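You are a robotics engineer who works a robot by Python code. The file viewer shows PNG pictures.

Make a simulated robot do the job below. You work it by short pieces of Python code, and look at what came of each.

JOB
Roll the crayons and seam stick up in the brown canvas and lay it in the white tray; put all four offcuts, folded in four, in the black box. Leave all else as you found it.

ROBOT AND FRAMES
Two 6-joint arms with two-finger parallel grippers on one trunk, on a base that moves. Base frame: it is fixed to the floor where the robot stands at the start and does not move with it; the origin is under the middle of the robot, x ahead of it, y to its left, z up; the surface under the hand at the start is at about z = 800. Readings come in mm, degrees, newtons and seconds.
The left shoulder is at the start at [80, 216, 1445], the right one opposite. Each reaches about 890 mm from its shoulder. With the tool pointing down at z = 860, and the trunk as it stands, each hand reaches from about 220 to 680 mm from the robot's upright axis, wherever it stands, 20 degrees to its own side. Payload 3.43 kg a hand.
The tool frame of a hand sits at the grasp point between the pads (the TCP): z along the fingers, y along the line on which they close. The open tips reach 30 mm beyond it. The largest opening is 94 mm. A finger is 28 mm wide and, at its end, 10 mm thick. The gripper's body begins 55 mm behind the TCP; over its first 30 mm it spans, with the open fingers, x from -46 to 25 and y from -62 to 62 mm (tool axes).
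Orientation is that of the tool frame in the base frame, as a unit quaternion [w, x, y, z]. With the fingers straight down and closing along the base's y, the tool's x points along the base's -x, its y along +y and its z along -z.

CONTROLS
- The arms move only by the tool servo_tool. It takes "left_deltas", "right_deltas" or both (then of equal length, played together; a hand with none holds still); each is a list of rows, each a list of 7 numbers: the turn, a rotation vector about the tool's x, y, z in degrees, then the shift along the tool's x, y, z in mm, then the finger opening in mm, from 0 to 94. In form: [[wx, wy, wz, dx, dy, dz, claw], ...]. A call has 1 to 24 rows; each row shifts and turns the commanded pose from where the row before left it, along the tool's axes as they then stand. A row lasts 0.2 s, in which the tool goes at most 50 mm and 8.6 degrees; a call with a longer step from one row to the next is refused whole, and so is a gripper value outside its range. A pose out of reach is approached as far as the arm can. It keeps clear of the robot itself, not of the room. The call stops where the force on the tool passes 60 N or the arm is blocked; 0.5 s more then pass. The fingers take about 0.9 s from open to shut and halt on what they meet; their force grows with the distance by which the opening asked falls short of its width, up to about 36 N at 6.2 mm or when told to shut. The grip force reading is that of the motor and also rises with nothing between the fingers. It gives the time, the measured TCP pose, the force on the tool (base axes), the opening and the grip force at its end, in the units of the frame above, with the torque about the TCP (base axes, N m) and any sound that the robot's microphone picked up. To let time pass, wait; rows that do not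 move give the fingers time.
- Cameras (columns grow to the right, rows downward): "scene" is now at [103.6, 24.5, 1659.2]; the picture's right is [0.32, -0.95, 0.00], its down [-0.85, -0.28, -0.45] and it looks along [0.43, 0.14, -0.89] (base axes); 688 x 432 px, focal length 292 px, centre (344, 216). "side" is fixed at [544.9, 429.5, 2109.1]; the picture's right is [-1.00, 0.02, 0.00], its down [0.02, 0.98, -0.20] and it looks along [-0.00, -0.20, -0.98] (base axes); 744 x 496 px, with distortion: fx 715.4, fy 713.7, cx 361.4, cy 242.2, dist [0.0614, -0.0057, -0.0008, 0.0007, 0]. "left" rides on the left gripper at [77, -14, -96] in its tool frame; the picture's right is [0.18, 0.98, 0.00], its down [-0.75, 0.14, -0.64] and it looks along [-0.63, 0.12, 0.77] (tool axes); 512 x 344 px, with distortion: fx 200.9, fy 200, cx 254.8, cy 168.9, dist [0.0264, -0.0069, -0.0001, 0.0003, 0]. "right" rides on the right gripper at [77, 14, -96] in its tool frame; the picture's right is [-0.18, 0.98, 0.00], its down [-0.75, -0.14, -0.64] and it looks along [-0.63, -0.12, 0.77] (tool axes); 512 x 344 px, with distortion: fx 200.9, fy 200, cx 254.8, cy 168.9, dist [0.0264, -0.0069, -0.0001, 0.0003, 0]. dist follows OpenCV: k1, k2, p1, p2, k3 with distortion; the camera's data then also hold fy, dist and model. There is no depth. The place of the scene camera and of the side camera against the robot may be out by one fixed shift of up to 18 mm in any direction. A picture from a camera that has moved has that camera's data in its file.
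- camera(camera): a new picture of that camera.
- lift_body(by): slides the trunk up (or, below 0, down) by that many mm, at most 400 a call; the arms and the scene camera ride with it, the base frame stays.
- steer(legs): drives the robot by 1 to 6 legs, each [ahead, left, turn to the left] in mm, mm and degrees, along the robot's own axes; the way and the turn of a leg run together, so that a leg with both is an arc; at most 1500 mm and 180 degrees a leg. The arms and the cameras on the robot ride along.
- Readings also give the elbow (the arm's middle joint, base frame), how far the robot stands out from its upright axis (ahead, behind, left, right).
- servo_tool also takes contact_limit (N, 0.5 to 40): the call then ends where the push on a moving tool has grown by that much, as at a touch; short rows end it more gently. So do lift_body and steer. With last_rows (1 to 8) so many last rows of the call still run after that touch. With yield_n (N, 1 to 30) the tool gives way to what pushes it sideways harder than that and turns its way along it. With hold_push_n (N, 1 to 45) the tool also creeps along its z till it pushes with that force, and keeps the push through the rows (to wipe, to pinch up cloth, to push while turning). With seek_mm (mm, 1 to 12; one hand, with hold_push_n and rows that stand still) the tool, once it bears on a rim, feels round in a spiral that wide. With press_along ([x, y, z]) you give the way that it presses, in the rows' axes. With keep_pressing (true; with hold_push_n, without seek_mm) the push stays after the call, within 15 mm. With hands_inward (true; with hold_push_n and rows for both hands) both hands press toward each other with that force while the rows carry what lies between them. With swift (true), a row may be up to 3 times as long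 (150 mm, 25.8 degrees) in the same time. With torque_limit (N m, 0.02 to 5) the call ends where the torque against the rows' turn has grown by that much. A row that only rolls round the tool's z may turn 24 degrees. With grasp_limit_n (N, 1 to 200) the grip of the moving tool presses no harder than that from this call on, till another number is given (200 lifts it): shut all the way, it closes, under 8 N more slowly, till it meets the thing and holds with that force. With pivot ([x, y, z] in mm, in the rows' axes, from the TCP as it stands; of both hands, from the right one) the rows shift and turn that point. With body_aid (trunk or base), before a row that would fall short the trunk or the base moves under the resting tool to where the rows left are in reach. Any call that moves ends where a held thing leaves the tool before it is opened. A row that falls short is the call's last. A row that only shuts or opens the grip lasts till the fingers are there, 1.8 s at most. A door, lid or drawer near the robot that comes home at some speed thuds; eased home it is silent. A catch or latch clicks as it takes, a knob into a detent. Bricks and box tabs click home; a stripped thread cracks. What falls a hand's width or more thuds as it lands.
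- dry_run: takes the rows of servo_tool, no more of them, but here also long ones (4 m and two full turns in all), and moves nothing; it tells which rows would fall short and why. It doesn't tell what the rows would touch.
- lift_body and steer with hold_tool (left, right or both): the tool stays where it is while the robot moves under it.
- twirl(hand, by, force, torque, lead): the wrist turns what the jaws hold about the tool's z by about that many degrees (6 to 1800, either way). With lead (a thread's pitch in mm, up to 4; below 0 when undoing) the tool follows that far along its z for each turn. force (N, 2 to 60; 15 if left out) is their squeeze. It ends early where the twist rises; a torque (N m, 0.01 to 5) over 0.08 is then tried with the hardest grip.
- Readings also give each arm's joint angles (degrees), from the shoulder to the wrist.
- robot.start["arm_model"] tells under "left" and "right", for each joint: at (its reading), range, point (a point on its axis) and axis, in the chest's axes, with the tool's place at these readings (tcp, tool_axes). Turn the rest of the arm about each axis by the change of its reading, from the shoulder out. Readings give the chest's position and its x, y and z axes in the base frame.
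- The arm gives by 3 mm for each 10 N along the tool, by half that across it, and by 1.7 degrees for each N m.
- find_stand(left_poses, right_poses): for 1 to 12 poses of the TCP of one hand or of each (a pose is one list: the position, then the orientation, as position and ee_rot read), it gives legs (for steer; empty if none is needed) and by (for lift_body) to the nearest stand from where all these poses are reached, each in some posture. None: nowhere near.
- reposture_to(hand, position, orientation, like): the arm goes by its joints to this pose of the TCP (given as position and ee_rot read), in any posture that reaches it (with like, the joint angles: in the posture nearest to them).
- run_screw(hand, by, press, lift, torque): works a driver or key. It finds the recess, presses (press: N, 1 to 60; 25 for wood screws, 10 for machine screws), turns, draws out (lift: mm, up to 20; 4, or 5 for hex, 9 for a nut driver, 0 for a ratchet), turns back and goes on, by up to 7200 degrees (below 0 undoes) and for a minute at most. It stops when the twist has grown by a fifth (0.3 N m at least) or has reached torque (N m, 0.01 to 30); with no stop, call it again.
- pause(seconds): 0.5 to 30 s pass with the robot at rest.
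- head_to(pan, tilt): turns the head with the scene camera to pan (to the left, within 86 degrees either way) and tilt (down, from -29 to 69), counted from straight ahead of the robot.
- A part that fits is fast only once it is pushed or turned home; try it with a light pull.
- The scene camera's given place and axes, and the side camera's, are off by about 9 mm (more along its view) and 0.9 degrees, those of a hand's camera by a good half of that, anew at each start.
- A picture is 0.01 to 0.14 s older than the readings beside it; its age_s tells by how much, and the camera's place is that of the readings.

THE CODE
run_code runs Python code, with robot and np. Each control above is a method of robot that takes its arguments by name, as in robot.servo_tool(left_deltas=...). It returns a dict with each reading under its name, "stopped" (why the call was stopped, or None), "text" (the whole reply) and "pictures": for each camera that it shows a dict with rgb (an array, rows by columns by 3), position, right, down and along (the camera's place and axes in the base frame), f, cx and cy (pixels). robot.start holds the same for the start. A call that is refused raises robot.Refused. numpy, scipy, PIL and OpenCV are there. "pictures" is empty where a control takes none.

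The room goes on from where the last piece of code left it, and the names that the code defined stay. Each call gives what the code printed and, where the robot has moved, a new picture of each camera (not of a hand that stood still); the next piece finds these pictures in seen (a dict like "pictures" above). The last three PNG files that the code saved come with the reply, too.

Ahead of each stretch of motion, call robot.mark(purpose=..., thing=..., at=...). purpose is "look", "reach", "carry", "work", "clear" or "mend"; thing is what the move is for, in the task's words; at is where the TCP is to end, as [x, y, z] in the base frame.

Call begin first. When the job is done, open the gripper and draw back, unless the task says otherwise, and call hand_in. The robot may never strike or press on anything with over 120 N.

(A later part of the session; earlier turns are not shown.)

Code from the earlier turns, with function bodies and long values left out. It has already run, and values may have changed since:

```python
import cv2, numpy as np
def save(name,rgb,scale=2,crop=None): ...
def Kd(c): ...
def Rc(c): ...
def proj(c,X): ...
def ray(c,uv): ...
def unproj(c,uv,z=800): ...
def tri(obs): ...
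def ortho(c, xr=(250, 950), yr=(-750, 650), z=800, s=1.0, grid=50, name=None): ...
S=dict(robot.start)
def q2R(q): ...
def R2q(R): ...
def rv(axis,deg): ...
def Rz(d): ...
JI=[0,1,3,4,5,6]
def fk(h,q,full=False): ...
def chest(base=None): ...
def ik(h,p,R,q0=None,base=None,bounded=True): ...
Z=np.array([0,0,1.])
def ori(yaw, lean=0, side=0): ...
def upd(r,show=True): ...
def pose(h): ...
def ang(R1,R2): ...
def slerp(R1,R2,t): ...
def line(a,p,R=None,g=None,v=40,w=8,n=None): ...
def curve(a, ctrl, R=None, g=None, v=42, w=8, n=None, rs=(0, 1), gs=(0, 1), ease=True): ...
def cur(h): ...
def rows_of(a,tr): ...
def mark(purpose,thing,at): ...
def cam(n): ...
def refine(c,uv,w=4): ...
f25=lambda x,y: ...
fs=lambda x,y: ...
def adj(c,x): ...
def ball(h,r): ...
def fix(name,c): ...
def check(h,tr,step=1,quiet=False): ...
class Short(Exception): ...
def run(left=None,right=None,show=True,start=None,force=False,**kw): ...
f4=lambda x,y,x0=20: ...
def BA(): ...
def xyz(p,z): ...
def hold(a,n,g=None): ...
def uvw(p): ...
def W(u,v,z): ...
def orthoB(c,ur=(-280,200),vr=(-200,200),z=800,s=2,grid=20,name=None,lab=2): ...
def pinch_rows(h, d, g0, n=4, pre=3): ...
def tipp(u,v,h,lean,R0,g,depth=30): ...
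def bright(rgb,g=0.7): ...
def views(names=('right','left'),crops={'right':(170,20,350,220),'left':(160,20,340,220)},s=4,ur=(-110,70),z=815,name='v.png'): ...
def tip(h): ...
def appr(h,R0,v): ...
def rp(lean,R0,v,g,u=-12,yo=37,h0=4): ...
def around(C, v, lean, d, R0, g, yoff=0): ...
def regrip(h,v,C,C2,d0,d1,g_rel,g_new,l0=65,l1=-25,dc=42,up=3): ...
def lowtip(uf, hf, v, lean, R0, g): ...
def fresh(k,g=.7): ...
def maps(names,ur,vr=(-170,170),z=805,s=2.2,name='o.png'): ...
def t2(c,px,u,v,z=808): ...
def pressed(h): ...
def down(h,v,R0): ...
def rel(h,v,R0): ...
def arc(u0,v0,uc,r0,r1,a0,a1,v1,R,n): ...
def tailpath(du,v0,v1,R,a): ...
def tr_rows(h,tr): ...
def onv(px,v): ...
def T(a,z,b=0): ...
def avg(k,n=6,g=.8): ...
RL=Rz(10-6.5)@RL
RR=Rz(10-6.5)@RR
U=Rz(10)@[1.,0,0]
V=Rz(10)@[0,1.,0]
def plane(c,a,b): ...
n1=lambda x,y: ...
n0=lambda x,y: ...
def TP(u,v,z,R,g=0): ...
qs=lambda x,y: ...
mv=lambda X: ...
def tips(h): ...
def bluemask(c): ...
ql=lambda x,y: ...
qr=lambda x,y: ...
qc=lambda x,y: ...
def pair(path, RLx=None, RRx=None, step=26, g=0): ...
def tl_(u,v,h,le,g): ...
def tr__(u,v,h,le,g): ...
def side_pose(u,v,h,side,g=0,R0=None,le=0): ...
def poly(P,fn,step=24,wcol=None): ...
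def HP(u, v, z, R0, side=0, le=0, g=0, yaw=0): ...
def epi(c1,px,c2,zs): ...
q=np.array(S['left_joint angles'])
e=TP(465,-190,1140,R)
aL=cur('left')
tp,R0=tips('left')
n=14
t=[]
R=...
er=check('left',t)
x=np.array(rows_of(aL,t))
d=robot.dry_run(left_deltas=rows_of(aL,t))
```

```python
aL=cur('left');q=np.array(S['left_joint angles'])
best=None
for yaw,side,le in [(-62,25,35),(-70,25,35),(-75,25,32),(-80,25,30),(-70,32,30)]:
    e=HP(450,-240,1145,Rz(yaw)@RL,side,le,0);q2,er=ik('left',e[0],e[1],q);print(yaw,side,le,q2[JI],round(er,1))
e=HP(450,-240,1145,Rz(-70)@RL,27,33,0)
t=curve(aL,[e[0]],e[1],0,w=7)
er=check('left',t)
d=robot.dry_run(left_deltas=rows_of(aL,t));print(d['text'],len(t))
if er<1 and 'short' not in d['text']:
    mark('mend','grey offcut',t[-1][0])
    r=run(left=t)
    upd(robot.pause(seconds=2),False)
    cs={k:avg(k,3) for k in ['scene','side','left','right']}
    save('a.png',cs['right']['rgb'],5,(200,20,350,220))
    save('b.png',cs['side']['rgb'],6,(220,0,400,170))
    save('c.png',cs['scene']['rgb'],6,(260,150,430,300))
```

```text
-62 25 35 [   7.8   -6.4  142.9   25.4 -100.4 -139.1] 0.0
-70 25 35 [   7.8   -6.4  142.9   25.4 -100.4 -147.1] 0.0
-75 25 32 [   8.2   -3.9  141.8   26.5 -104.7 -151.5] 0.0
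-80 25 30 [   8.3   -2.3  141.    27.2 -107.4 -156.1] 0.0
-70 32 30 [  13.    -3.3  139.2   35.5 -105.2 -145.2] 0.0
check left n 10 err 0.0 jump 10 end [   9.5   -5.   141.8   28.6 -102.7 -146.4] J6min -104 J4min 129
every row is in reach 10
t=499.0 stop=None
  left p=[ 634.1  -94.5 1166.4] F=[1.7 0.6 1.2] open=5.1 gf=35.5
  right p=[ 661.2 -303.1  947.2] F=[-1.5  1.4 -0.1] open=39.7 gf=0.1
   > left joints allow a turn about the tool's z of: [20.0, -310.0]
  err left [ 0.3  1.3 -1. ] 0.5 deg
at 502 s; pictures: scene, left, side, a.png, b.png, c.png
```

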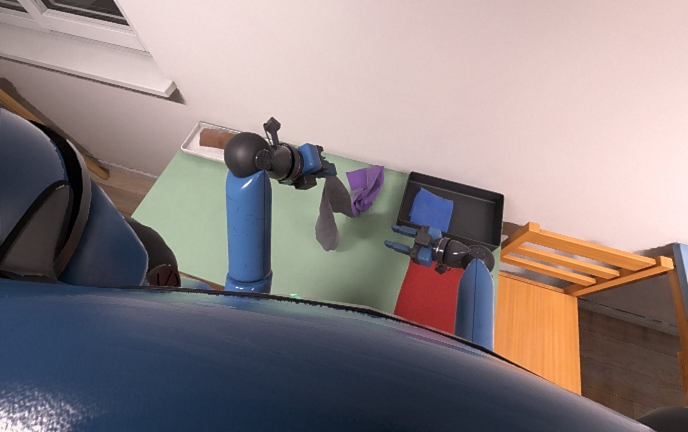

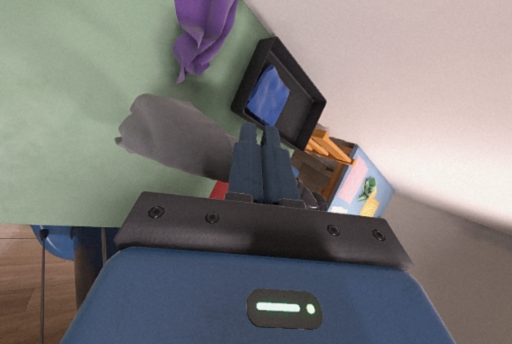

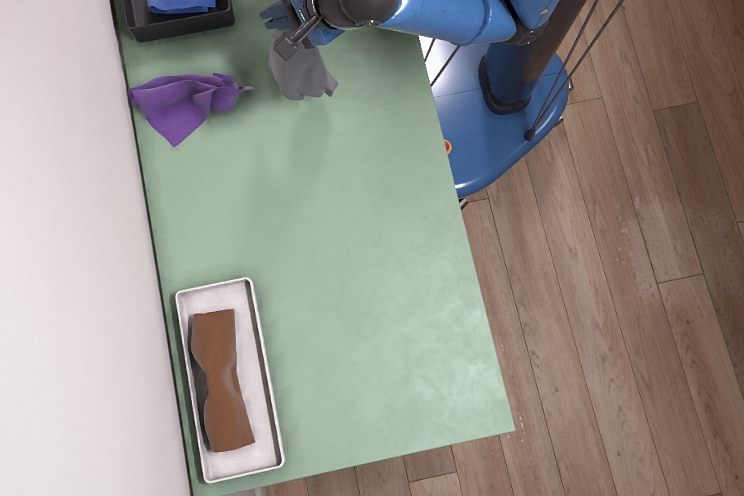

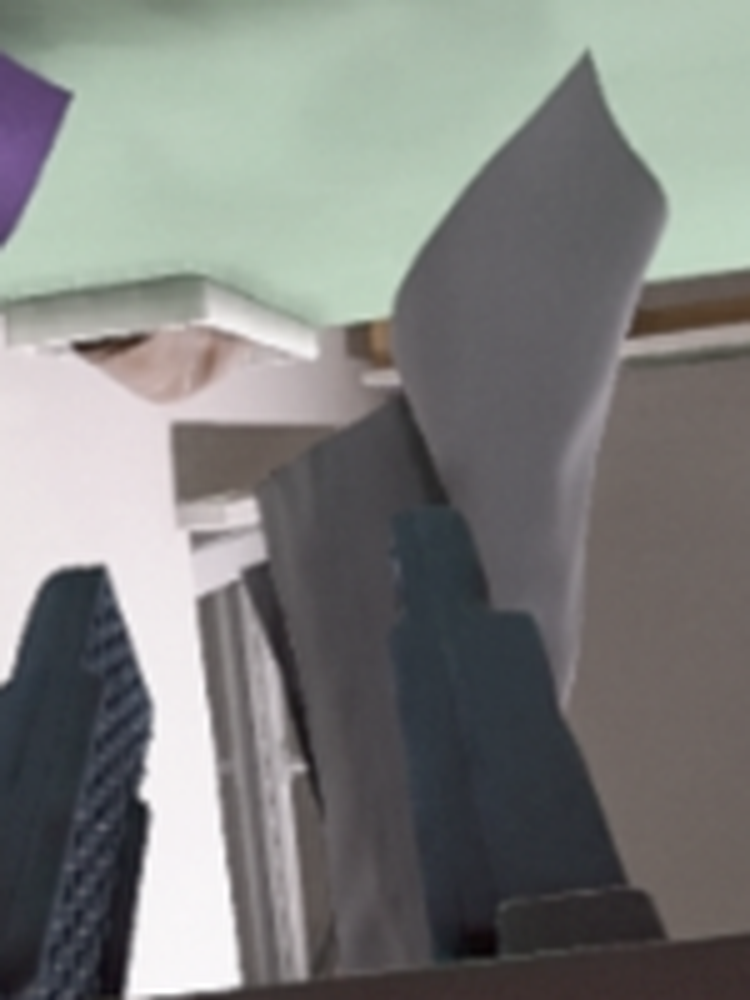

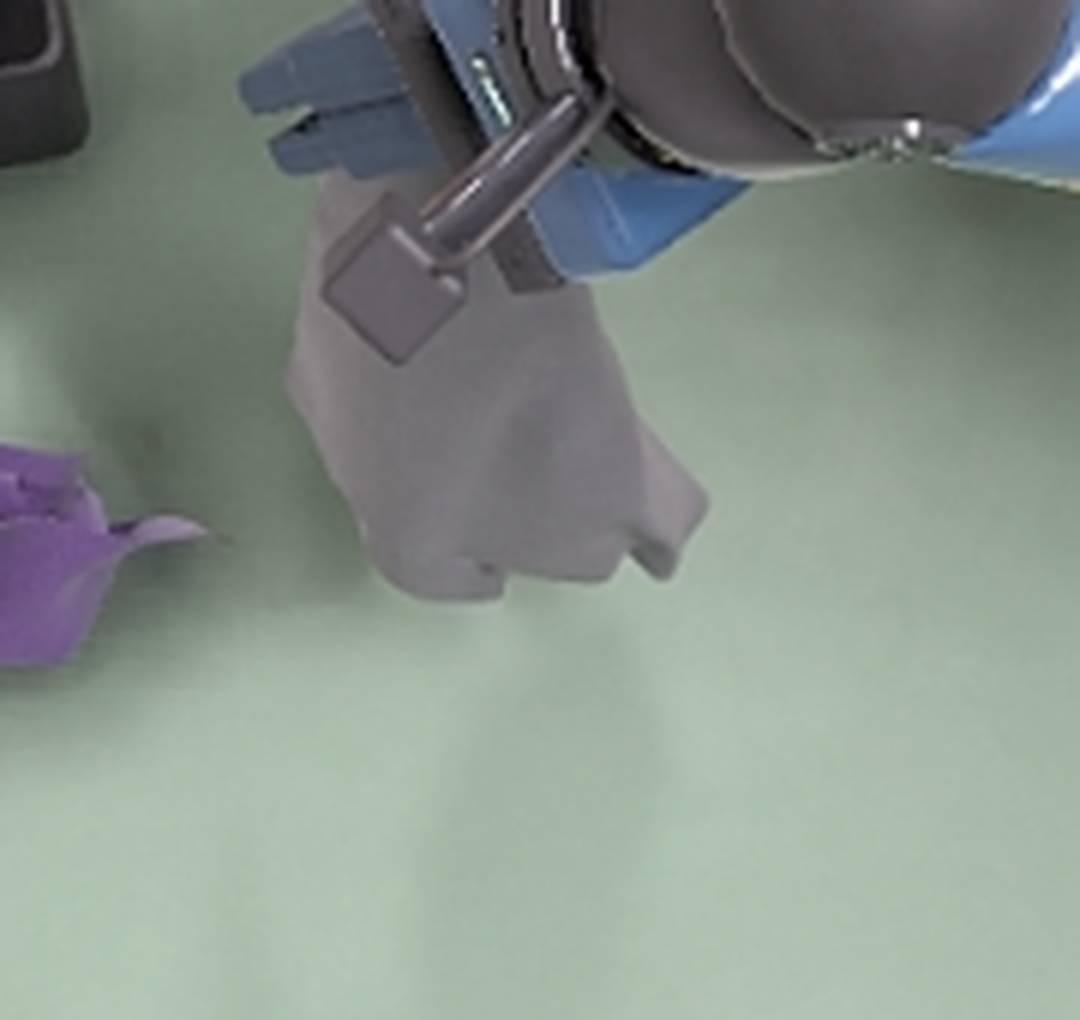

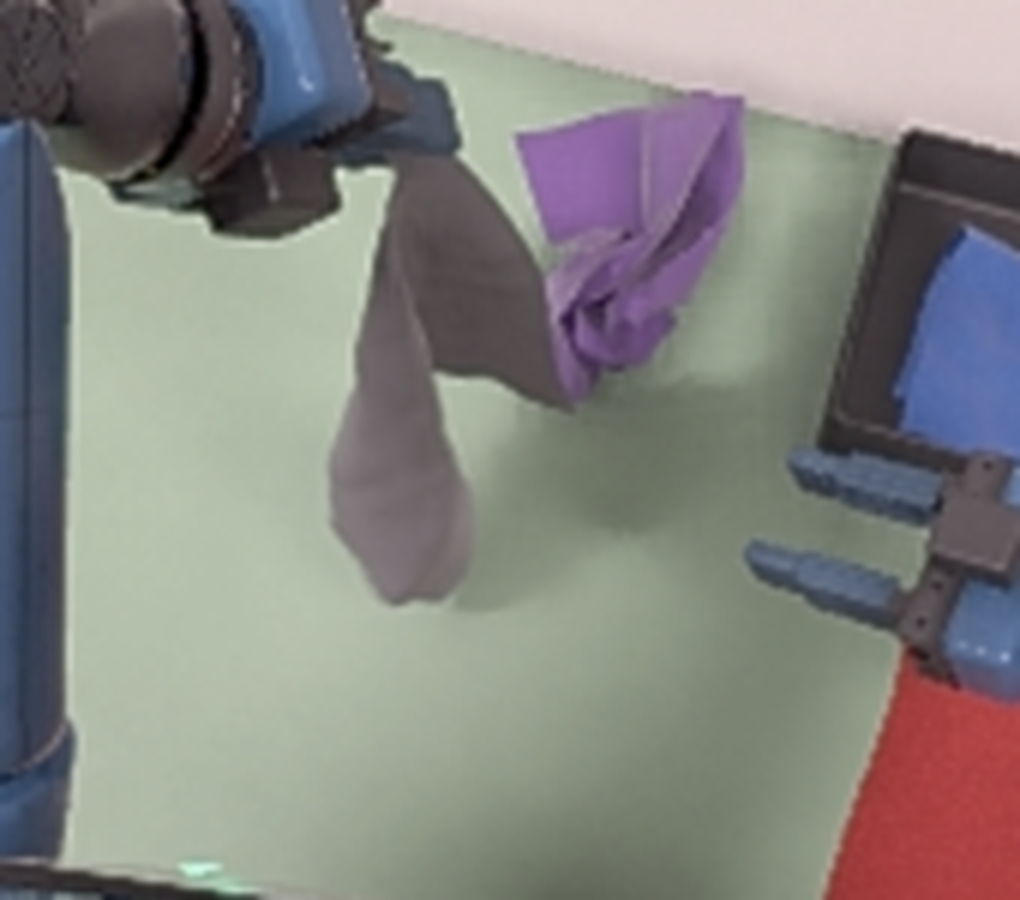

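```python
X,e=tri([(cs['scene'],np.array((355.7,218.2))),(cs['right'],np.array((251.5,117.5)))]);print(uvw(X)[0],e,np.linalg.norm(X-tips('left')[0]))
for z in (895,905,915,925):
    Y=unproj(cs['scene'],[(340,212.5)],z)[0];print(z,uvw(Y)[0],proj(cs['right'],Y)[0])
for z in (950,970,990):
    Y=unproj(cs['scene'],[(351.2,200)],z)[0];print(z,uvw(Y)[0],proj(cs['right'],Y)[0])
aR=cur('right')
for yw in (10,20,30):
    R=Rz(yw)@rv(U,66)@RR
    p=X-13*R[:,0]-8*R[:,2];q2,er=ik('right',p,R);print(yw,q2[JI],round(er,1),uvw(p-200*R[:,2])[0],uvw(p+R@np.array([77,14,-96]))[0])
```

```text
[ 456.7 -307.5  919.2] [array([-0.3,  0.5]), array([-1.1,  0.6])] 235.1293547581701
895 [ 474.1 -253.3  895. ] [246.9 100.5]
905 [ 469.1 -255.   905. ] [250.5 107.2]
915 [ 464.2 -256.8  915. ] [254.1 113.8]
925 [ 459.3 -258.6  925. ] [257.6 120.5]
950 [ 496.5 -281.3  950. ] [231.  141.1]
970 [ 485.3 -284.3  970. ] [239.2 154.6]
990 [ 474.1 -287.4  990. ] [247.4 168.1]
10 [ -17.2   16.4   57.4   68.4  -76.9 -102.1] 0.0 [ 488.8 -489.4 1015.7] [ 464.  -429.2  903. ]
20 [ -17.1   23.8   45.9   66.5  -84.3 -109.7] 0.0 [ 519.9 -481.1 1015.7] [ 485.  -426.1  903. ]
30 [ -17.6   34.8   26.6   63.2  -88.6 -120.9] 0.0 [ 549.1 -467.5 1015.7] [ 505.1 -419.3  903. ]
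at 502 s; pictures: none, as the robot has not moved
```

```python
R=Rz(-4)@rv(U,62)@RR
goal=X-13*R[:,0]+21*R[:,2]-30*R[:,2]
t=curve(aR,[goal-60*R[:,2],goal-30*R[:,2],goal],R,44,v=25)
er=check('right',t)
d=robot.dry_run(right_deltas=rows_of(aR,t));print(d['text'],len(t))
if er<1 and 'short' not in d['text']:
    mark('mend','grey offcut',goal)
    r=run(right=t)
    cs={k:avg(k,2) for k in ['scene','side','right']}
    save('a.png',cs['right']['rgb'],5,(180,20,330,220))
    save('c.png',cs['scene']['rgb'],8,(300,160,420,270))
```

```text
check right n 8 err 0.0 jump 3 end [-19.8   7.6  72.   63.8 -64.1 -88.2] J6min -76 J4min 72
every row is in reach 8
t=503.7 stop=None
  left p=[ 633.8  -95.6 1166.6] F=[-0.6  0.4  2.4] open=5.1 gf=36.1
  right p=[ 669.4 -170.8  934.5] F=[-0.6  0.6  0.8] open=42.8 gf=0.0
   > right joints allow a turn about the tool's z of: [260.0, -80.0]
  err right [-1.   0.6 -0.4] 0.2 deg
at 504 s; pictures: scene, right, side, a.png, c.png
```

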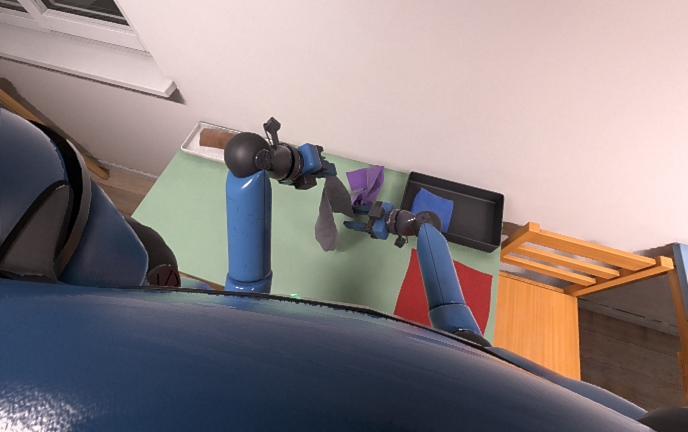

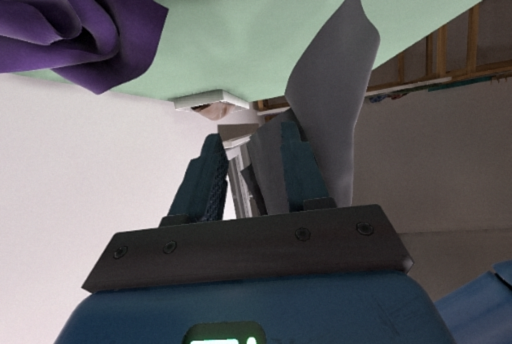

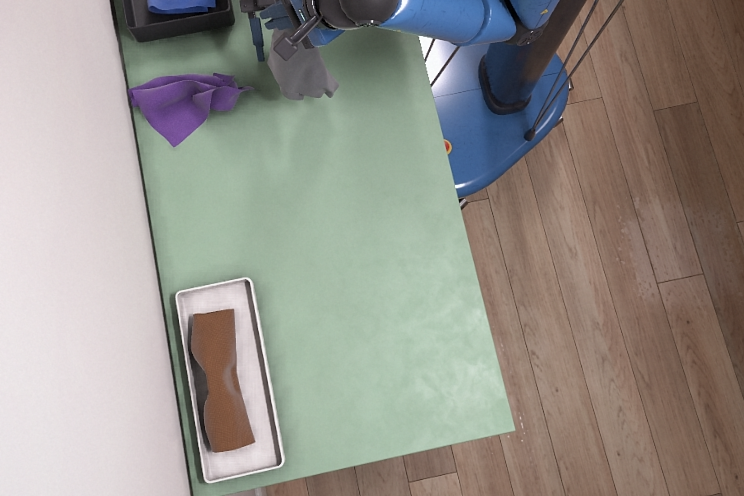

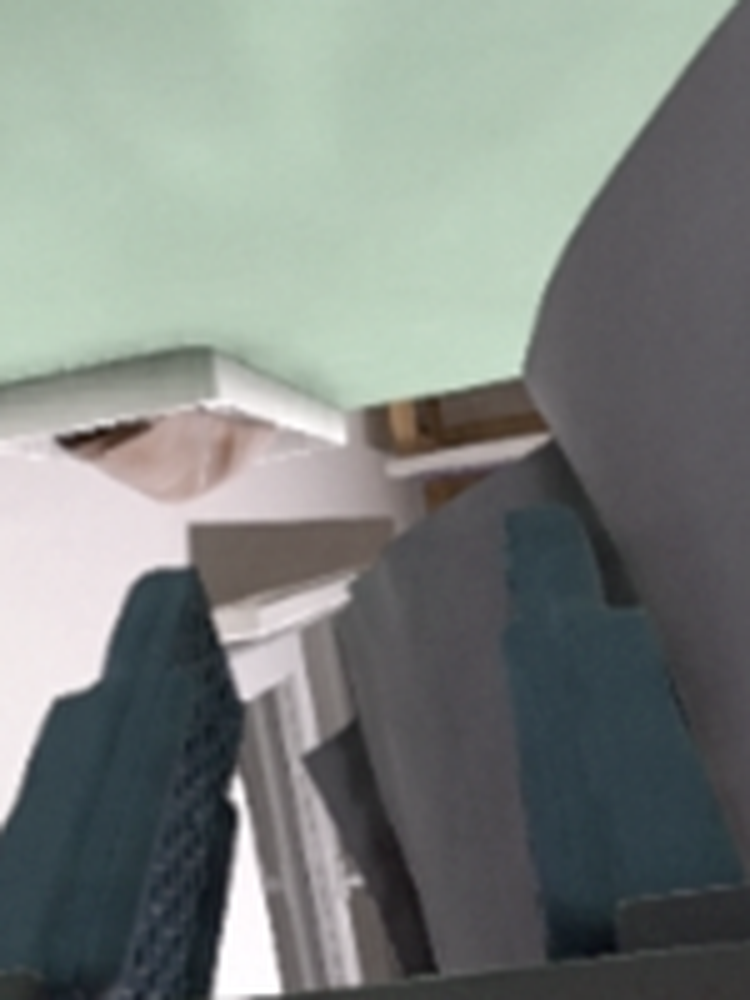

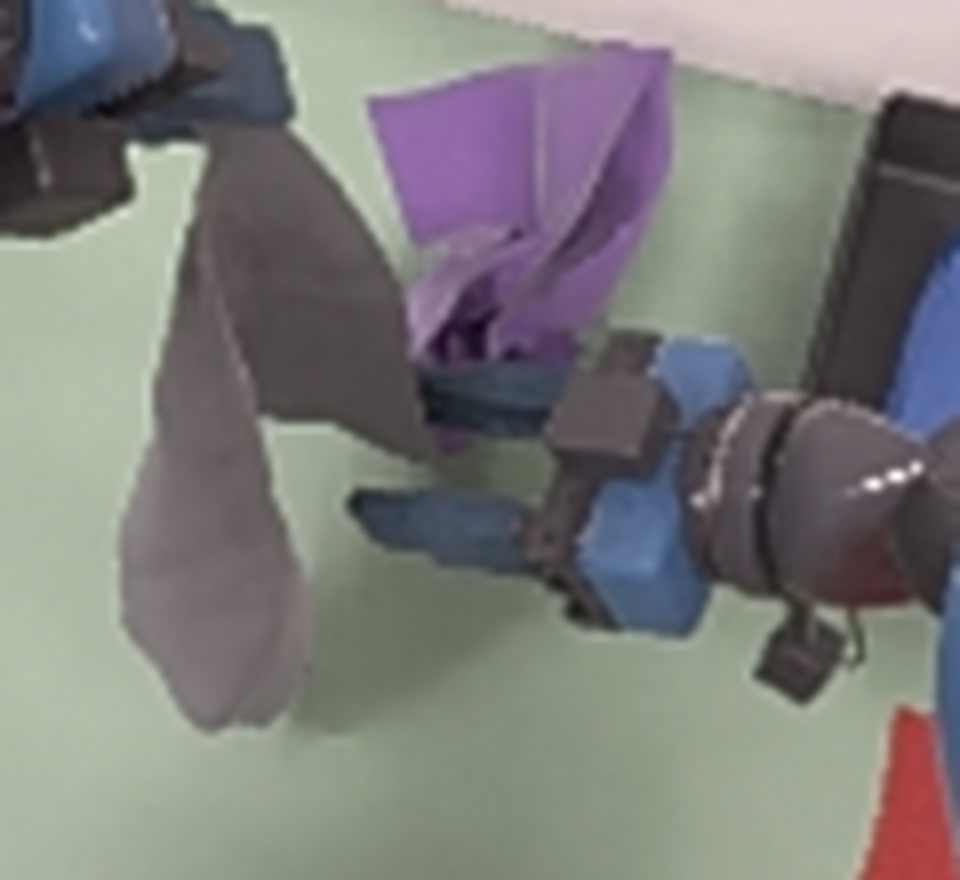

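```python
X2,e=tri([(cs['scene'],np.array((354.6,217.8))),(cs['right'],np.array((247,143)))]);aR=cur('right');R=aR[1]
d=R.T@(X2-tips('right')[0]);print(uvw(X2)[0],e,'in tool',d)
adv=np.clip(22+d[2],0,10)
t=line(aR,aR[0]+adv*R[:,2]+np.clip(d[0]-13,-5,5)*R[:,0],R,44,n=1)
t+=hold(t[-1],4,0)
mark('mend','grey offcut',t[-1][0])
r=run(right=t)
print(tip('left'),tip('right'),np.linalg.norm(tip('left')-tip('right')))
save('a.png',avg('right',2)['rgb'],5,(180,20,330,220))
```

```text
[ 457.8 -304.   918.3] [array([-0.2,  0.4]), array([-1.6,  1. ])] in tool [ 12.1  -1.7 -18.2]
t=505.3 stop=None
  left p=[ 633.8  -95.6 1166.5] F=[-0.5  0.4  2.3] open=5.1 gf=35.5
  right p=[ 669.6 -167.1  934. ] F=[-0.6  1.8  0.7] open=5.9 gf=36.0
   > right joints allow a turn about the tool's z of: [260.0, -80.0]
  err right [ 0.6 -0.   0.5] 0.0 deg
[ 450.1 -239.9  344.2] [ 458.5 -278.6  120. ] 227.643771122639
at 506 s; pictures: scene, right, side, a.png
```

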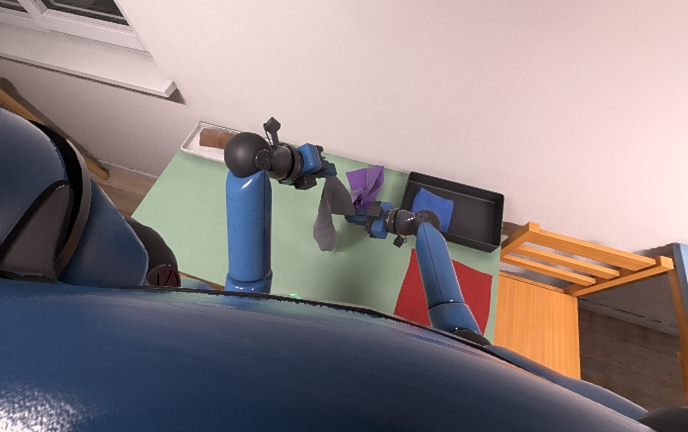

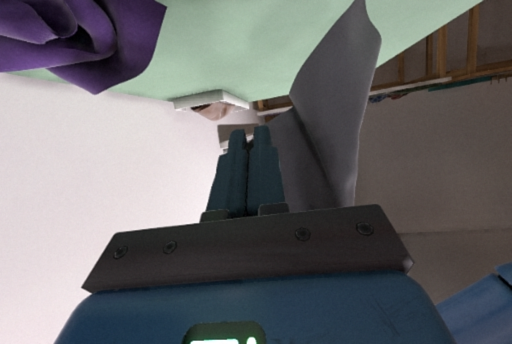

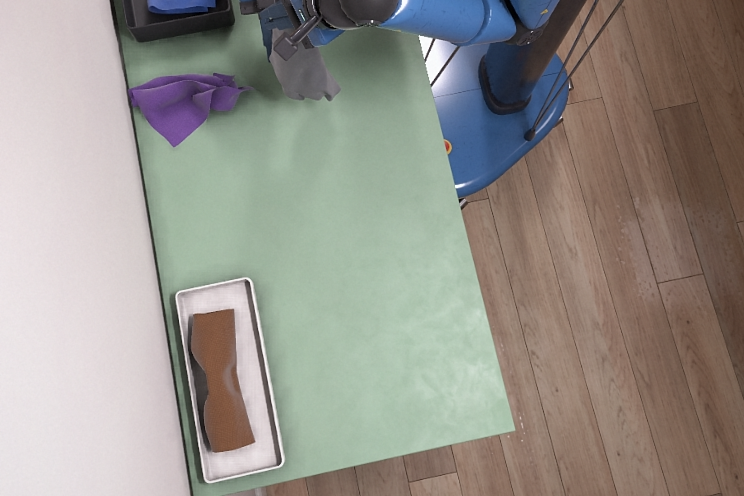

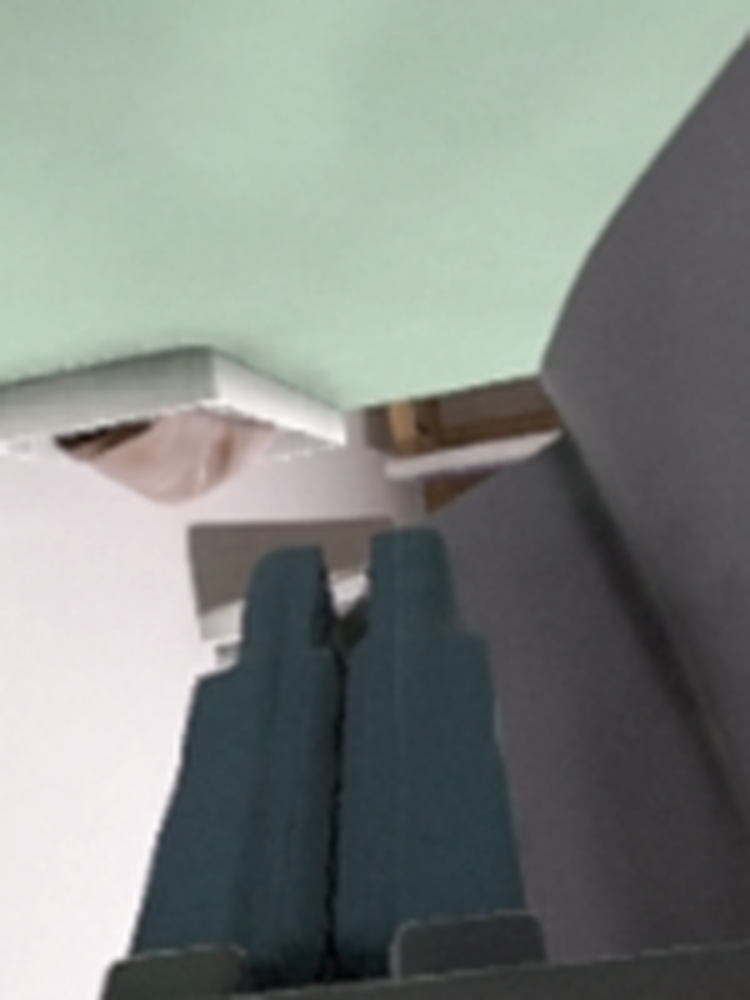

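```python
aL=cur('left');aR=cur('right')
pl,Rl=tips('left');pr,Rr=tips('right')
RLt=Rz(-70)@RL
eL=HP(470,-200,1088,RLt,27,33,0);eR=HP(470,-422,1088,RR,-12,32,0)
n=12;tl=[];tr=[]
th0=np.arctan2(pl[2]-pr[2],(pl-pr)@V)
for s in np.arange(1,n+1)/n:
    s=.5*s+.25*(1-np.cos(np.pi*s))
    L=pl+(W(470,-200,1088)-pl)*s**2
    th=th0*(1-s);dist=226-4*s-14*np.sin(np.pi*s)
    Rp=L-dist*(np.cos(th)*V+np.sin(th)*Z)+(1-s)*((pr-pl)@U)*U
    a=slerp(Rl,eL[1],s);b=slerp(Rr,eR[1],s)
    tl.append((L-30*a[:,2],a,0));tr.append((Rp-30*b[:,2],b,0))
e1=check('left',tl);e2=check('right',tr)
d=robot.dry_run(left_deltas=rows_of(aL,tl),right_deltas=rows_of(aR,tr));print(d['text'])
if max(e1,e2)<1 and 'short' not in d['text']:
    mark('mend','grey offcut',tr[-1][0])
    r=run(left=tl,right=tr)
    cs={k:avg(k,2) for k in ['scene','side','right','left']}
    save('b.png',cs['side']['rgb'],6,(200,0,400,150))
    save('c.png',cs['scene']['rgb'],6,(270,140,450,290))
```

```text
check left n 12 err 0.0 jump 2 end [  16.9   -6.5  130.9   31.7  -94.9 -157.6] J6min -102 J4min 131
check right n 12 err 0.0 jump 7 end [-30.6   0.4 127.6  -6.9 -94.6 -58.4] J6min -95 J4min 77
every row is in reach
t=508.9 stop=None
  left p=[ 646.5  -52.  1110.4] F=[-0.4  1.1  1.5] open=5.1 gf=36.4
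  right p=[ 688.8 -287.2 1112.8] F=[ 0.2  0.3 -1.6] open=6.1 gf=35.8
   > left joints allow a turn about the tool's z of: [10.0, -330.0]
   > right joints allow a turn about the tool's z of: [230.0, -110.0]
  err left [-0.   0.9 -0. ] 0.2 deg
  err right [ 0.4  0.7 -0.1] 0.1 deg
at 510 s; pictures: scene, right, left, side, b.png, c.png
```

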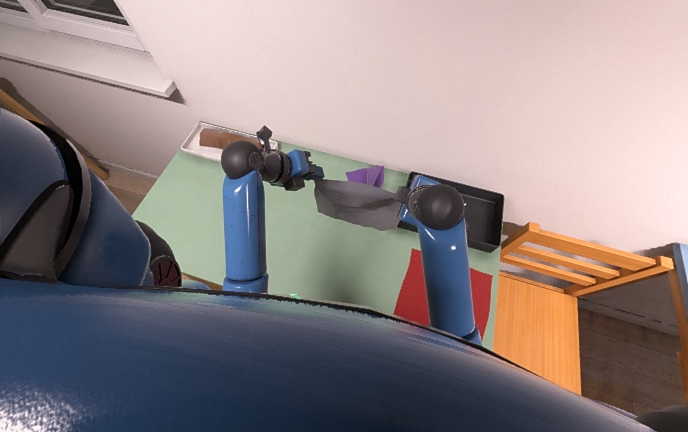

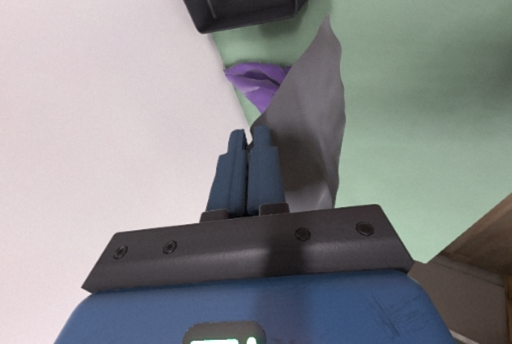

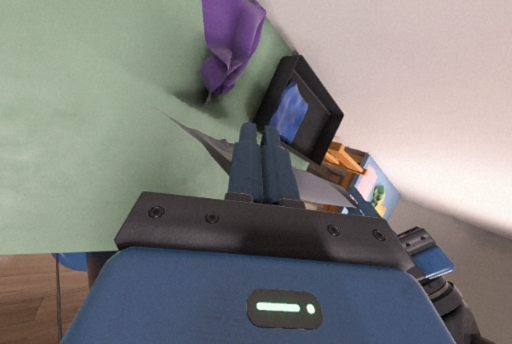

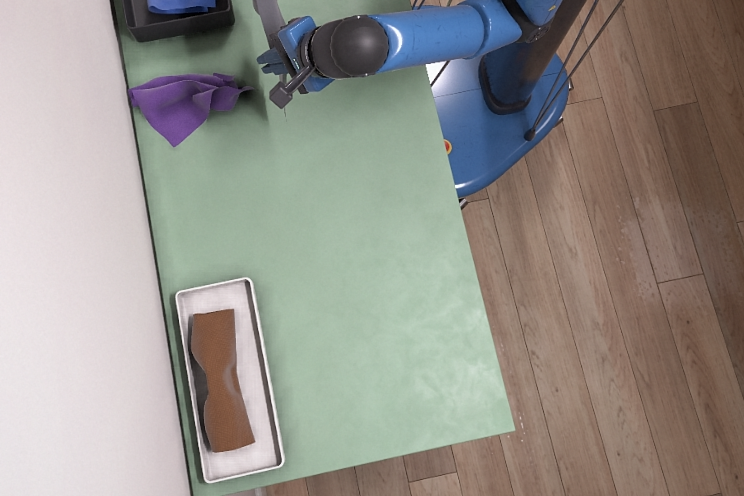

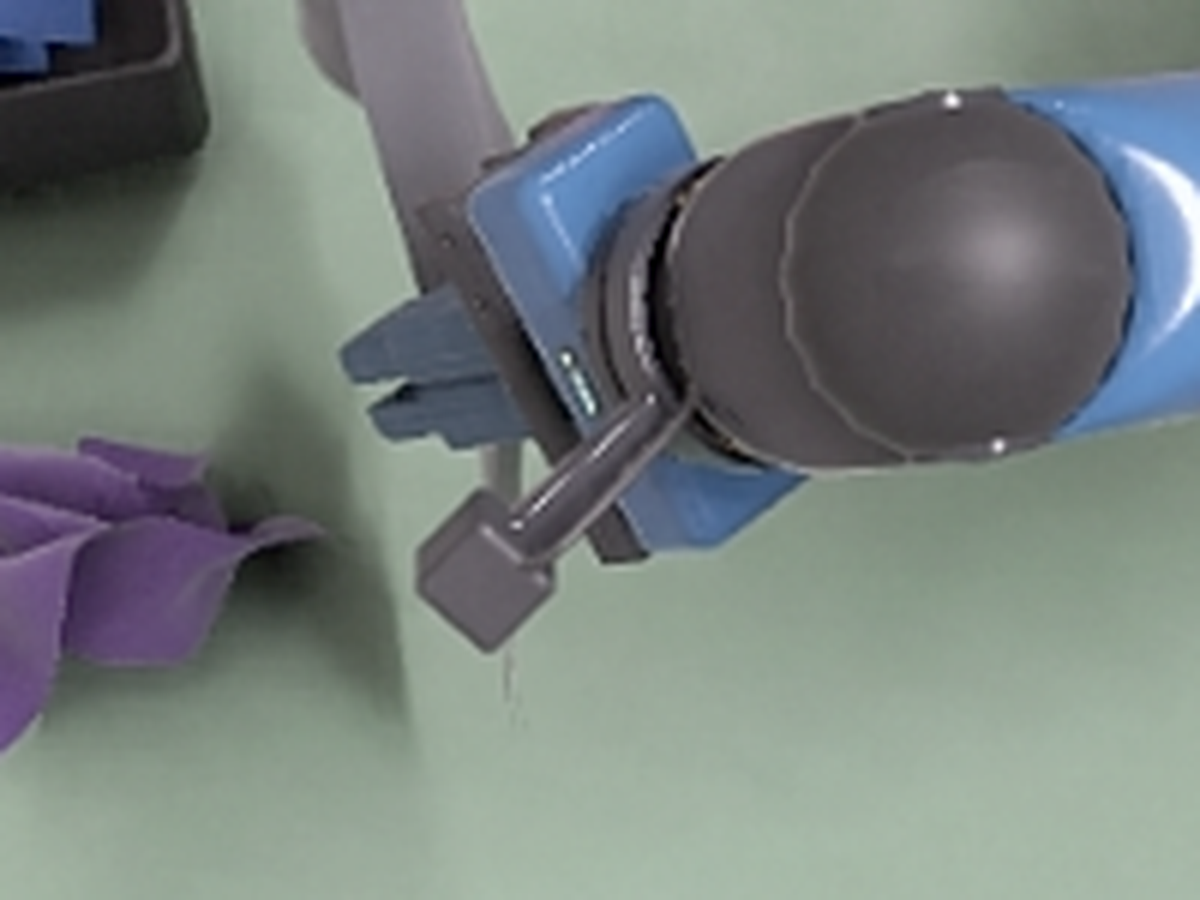

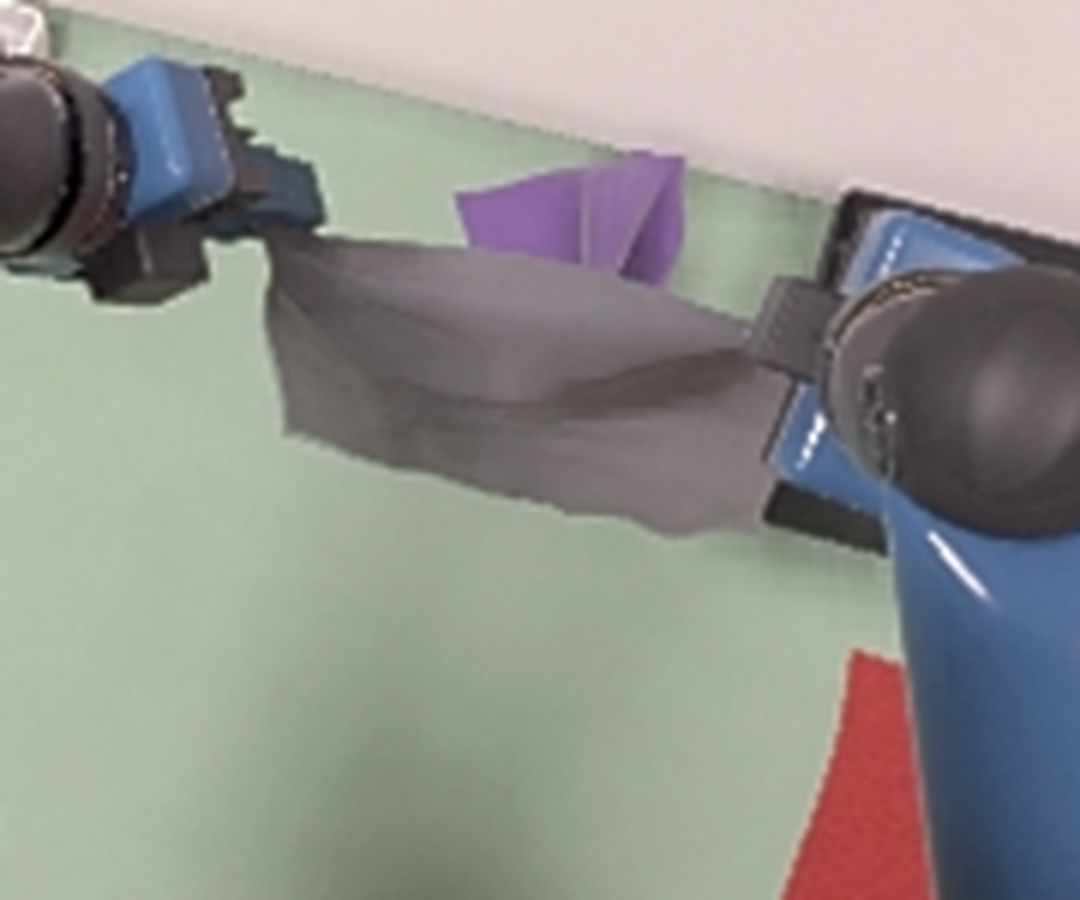

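```python
X,e=tri([(cs['scene'],np.array((317.5,212))),(cs['side'],np.array((286.5,121))),(cs['left'],np.array((162,111)))]);print('BL',uvw(X)[0],e)
for z in (830,845,860):
    Y=unproj(cs['right'],[(329,17)],z)[0];print(z,uvw(Y)[0],proj(cs['scene'],Y)[0])
def two(P,fl,fr,step=20):
    P=np.array(P,float);L=np.r_[0,np.cumsum(np.linalg.norm(np.diff(P[:,:2],axis=0),axis=1)+1e-6)]
    n=int(np.ceil(L[-1]/step));tl=[];tr=[]
    for s_ in np.arange(1,n+1)/n*L[-1]:
        x=[np.interp(s_,L,P[:,j]) for j in range(P.shape[1])];tl.append(fl(*x));tr.append(fr(*x))
    return tl,tr
# u,h,le left,le right,extra spread
fl=lambda u,h,a,b,d:HP(u+10,-200+d,800+h,RLt,27,a,0)
fr=lambda u,h,a,b,d:HP(u,-422,800+h,RR,-12,b,0)
P=[(465,288,33,32,0),(492,270,33,32,4),(486,238,33,30,4),(450,218,30,26,4),(340,112,22,16,4),(258,30,15,8,4),(238,14,15,8,4)]
tl,tr=two(P,fl,fr,step=22)
aL=cur('left');aR=cur('right')
e1=check('left',tl);e2=check('right',tr)
d=robot.dry_run(left_deltas=rows_of(aL,tl),right_deltas=rows_of(aR,tr));print(d['text'],len(tl))
```

```text
BL [ 461.7 -185.5  883.7] [array([ 0.9, -0.4]), array([-0.7, -3.8]), array([-7.2, -1.9])]
830 [ 492.8 -411.2  830. ] [388.5 230.3]
845 [ 488.1 -416.1  845. ] [390.2 230.1]
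860 [ 483.3 -421.   860. ] [392.  229.9]
check left n 19 err 52.2 jump 5 end [  15.8  -32.2  107.6   20.1  -68.7 -172. ] J6min -92 J4min 108
check right n 19 err 0.0 jump 4 end [-49.7 -23.  103.5   1.7 -66.1 -39.8] J6min -92 J4min 103
left hand would fall short: row 9, 10, 11, 12, 13, 14, 15, 16, 17, 18, 19 (row 9: joint 6 at its end (1 is at the shoulder); short by 7.0 mm and 0.0 degrees; no clear posture reaches the last pose from here; it does with the base 100.0 mm ahead and 0.0 to the left; it does with the tool turned by [25.0, 17.0, 2.0] degrees about the base axes; with body_aid the robot looks for a place from which the rows are in reach) 19
at 514 s; pictures: scene, side
```

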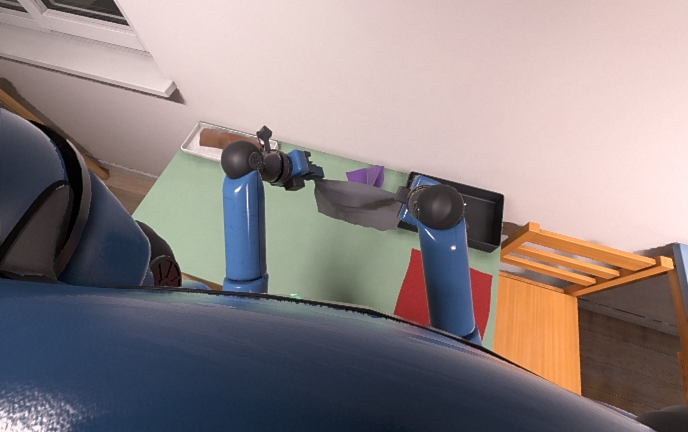

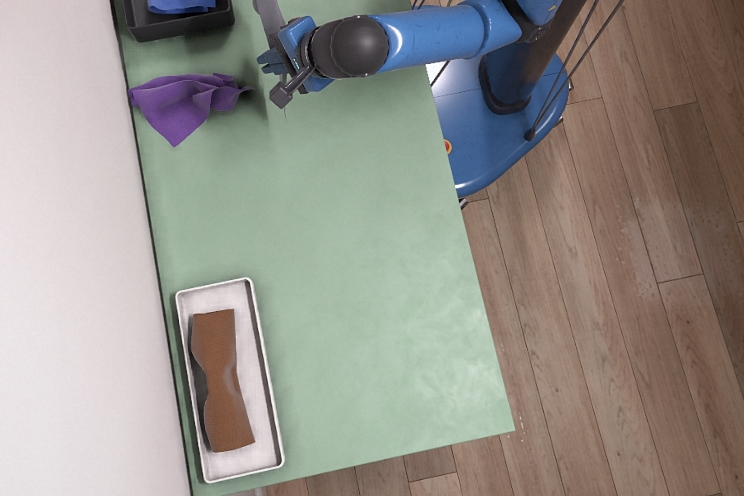

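```python
fl=lambda u,h,a,b,d,y,s:HP(u+14,-200+d,800+h,Rz(y)@RL,s,a,0)
fr=lambda u,h,a,b,d,y,s:HP(u,-422,800+h,RR,-12,b,0)
P=[(463,288,33,32,0,-70,27),(478,268,33,32,4,-68,27),(472,236,33,30,4,-64,27),(440,218,30,26,4,-60,26),(335,114,22,16,4,-46,22),(252,32,12,8,4,-36,20),(234,15,12,8,4,-34,20)]
tl,tr=two(P,fl,fr,step=21)
e1=check('left',tl);e2=check('right',tr)
d=robot.dry_run(left_deltas=rows_of(aL,tl),right_deltas=rows_of(aR,tr));print(d['text'],len(tl))
if max(e1,e2)<1 and 'short' not in d['text']:
    mark('mend','grey offcut',tr[-1][0])
    r=run(left=tl,right=tr)
    maps(['side','left','right'],(190,520),(-480,-150),z=802,s=1.6)
    save('b.png',avg('left',2)['rgb'],2)
```

```text
check left n 19 err 0.0 jump 5 end [  30.9  -30.7  105.9   23.9  -76.  -159. ] J6min -92 J4min 106
check right n 19 err 0.0 jump 3 end [-50.6 -23.4 103.9   1.4 -66.2 -38.8] J6min -91 J4min 104
left hand would fall short: row 12, 13, 14, 15, 16, 17, 18, 19 (row 12: the arm would meet the robot's body; short by 12.0 mm and 1.0 degrees; no clear posture reaches the last pose from here; it does with the base 100.0 mm ahead and 0.0 to the left; it does with the tool turned by [6.0, 14.0, -3.0] degrees about the base axes; with body_aid the robot looks for a place from which the rows are in reach) 19
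at 517 s; pictures: scene, side
```

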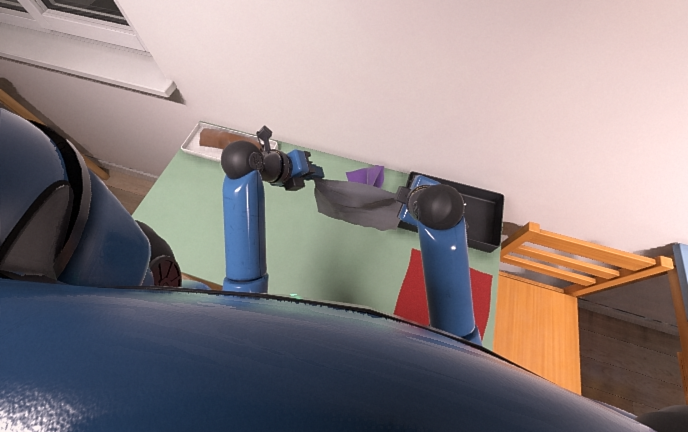

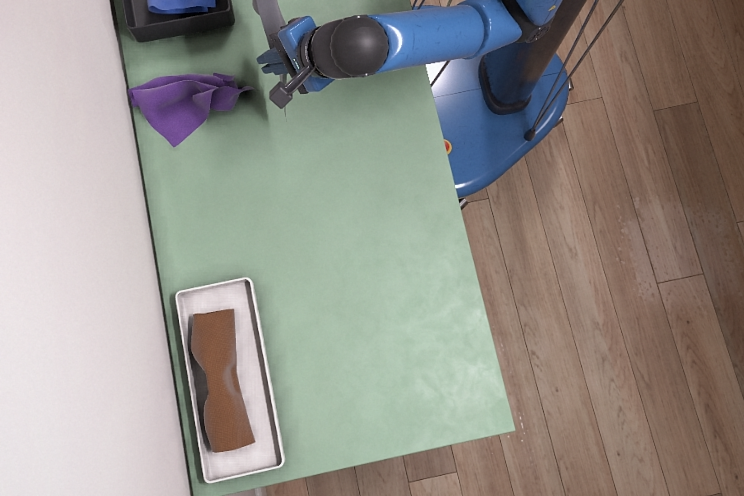

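```python
P=[(463,288,33,32,0,-70,27),(478,268,33,32,4,-68,24),(472,236,33,30,5,-64,19),(440,218,30,26,7,-60,13),(335,114,18,16,11,-48,0),(252,32,8,8,12,-42,-3),(234,15,8,8,12,-40,-3)]
tl,tr=two(P,fl,fr,step=21)
e1=check('left',tl);e2=check('right',tr)
d=robot.dry_run(left_deltas=rows_of(aL,tl),right_deltas=rows_of(aR,tr));print(d['text'],len(tl))
if max(e1,e2)<1 and 'short' not in d['text']:
    mark('mend','grey offcut',tr[-1][0])
    r=run(left=tl,right=tr)
    maps(['side','left','right'],(190,520),(-480,-150),z=802,s=1.6)
    save('b.png',avg('left',2)['rgb'],2)
```

```text
check left n 19 err 0.0 jump 4 end [  -3.6  -32.3  109.7   -3.7  -69.7 -125.7] J6min -92 J4min 110
check right n 19 err 0.0 jump 3 end [-50.6 -23.4 103.9   1.4 -66.2 -38.8] J6min -91 J4min 104
every row is in reach 19
t=524.7 stop=None
  left p=[438.6 -91.1 845.5] F=[ 0.5 -0.6  1.6] open=5.1 gf=36.0
  right p=[ 467.  -329.4  844.8] F=[1.1 0.7 0.4] open=6.1 gf=35.9
   > left joints allow a turn about the tool's z of: [40.0, -290.0]
   > right joints allow a turn about the tool's z of: [210.0, -130.0]
  err left [-1.4 -0.8  0.8] 0.3 deg
  err right [-0.7 -1.6  0.7] 0.2 deg
at 526 s; pictures: scene, right, left, side, o.png, b.png
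```

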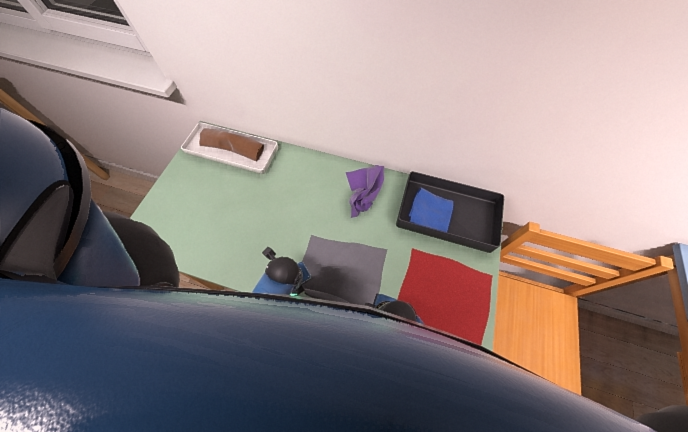

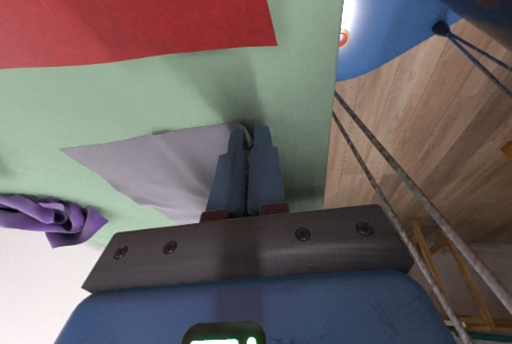

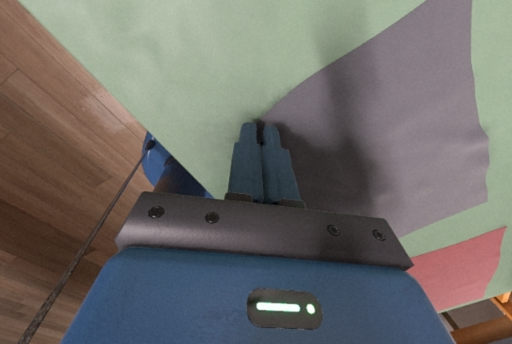

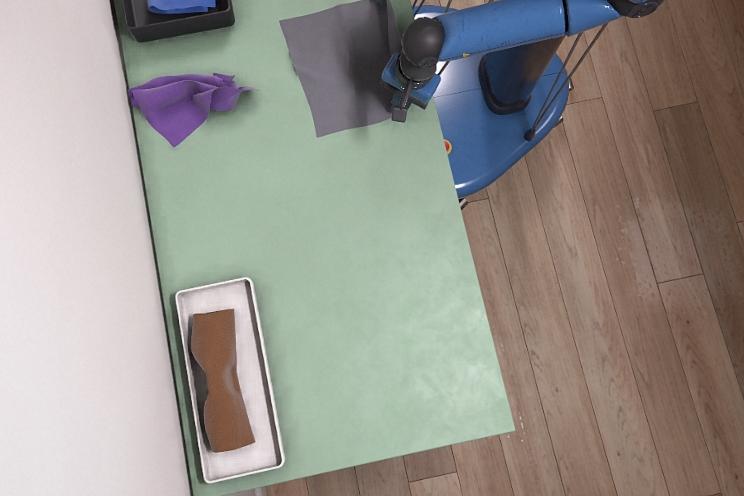

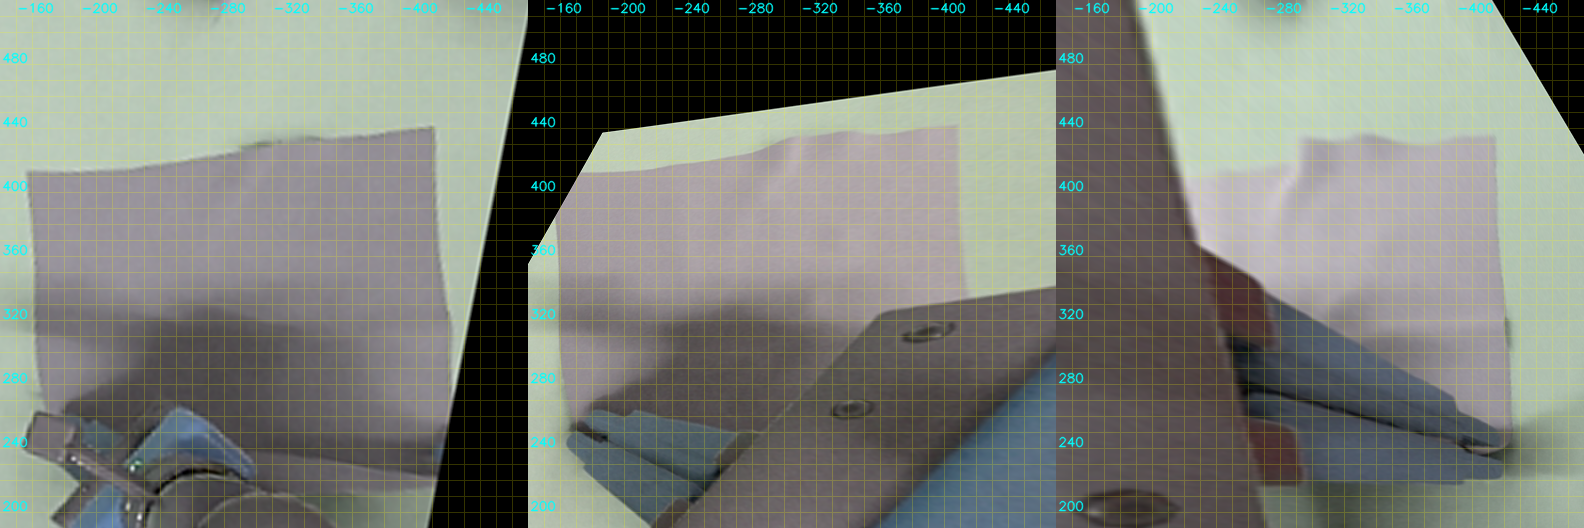

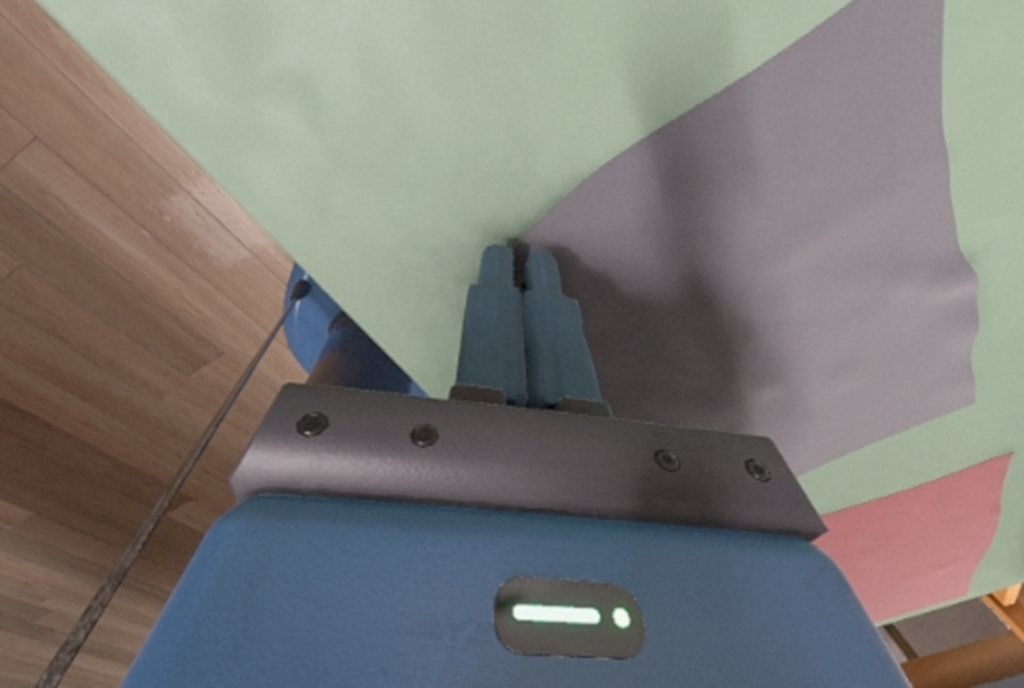

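```python
save('b.png',avg('side',4)['rgb'],6,(270,0,450,150))
save('a.png',avg('right',3,.55)['rgb'],4,(120,90,340,240))
save('c.png',avg('left',3,.5)['rgb'],4,(180,70,420,240))
```

```text
at 531 s; pictures: b.png, a.png, c.png
```

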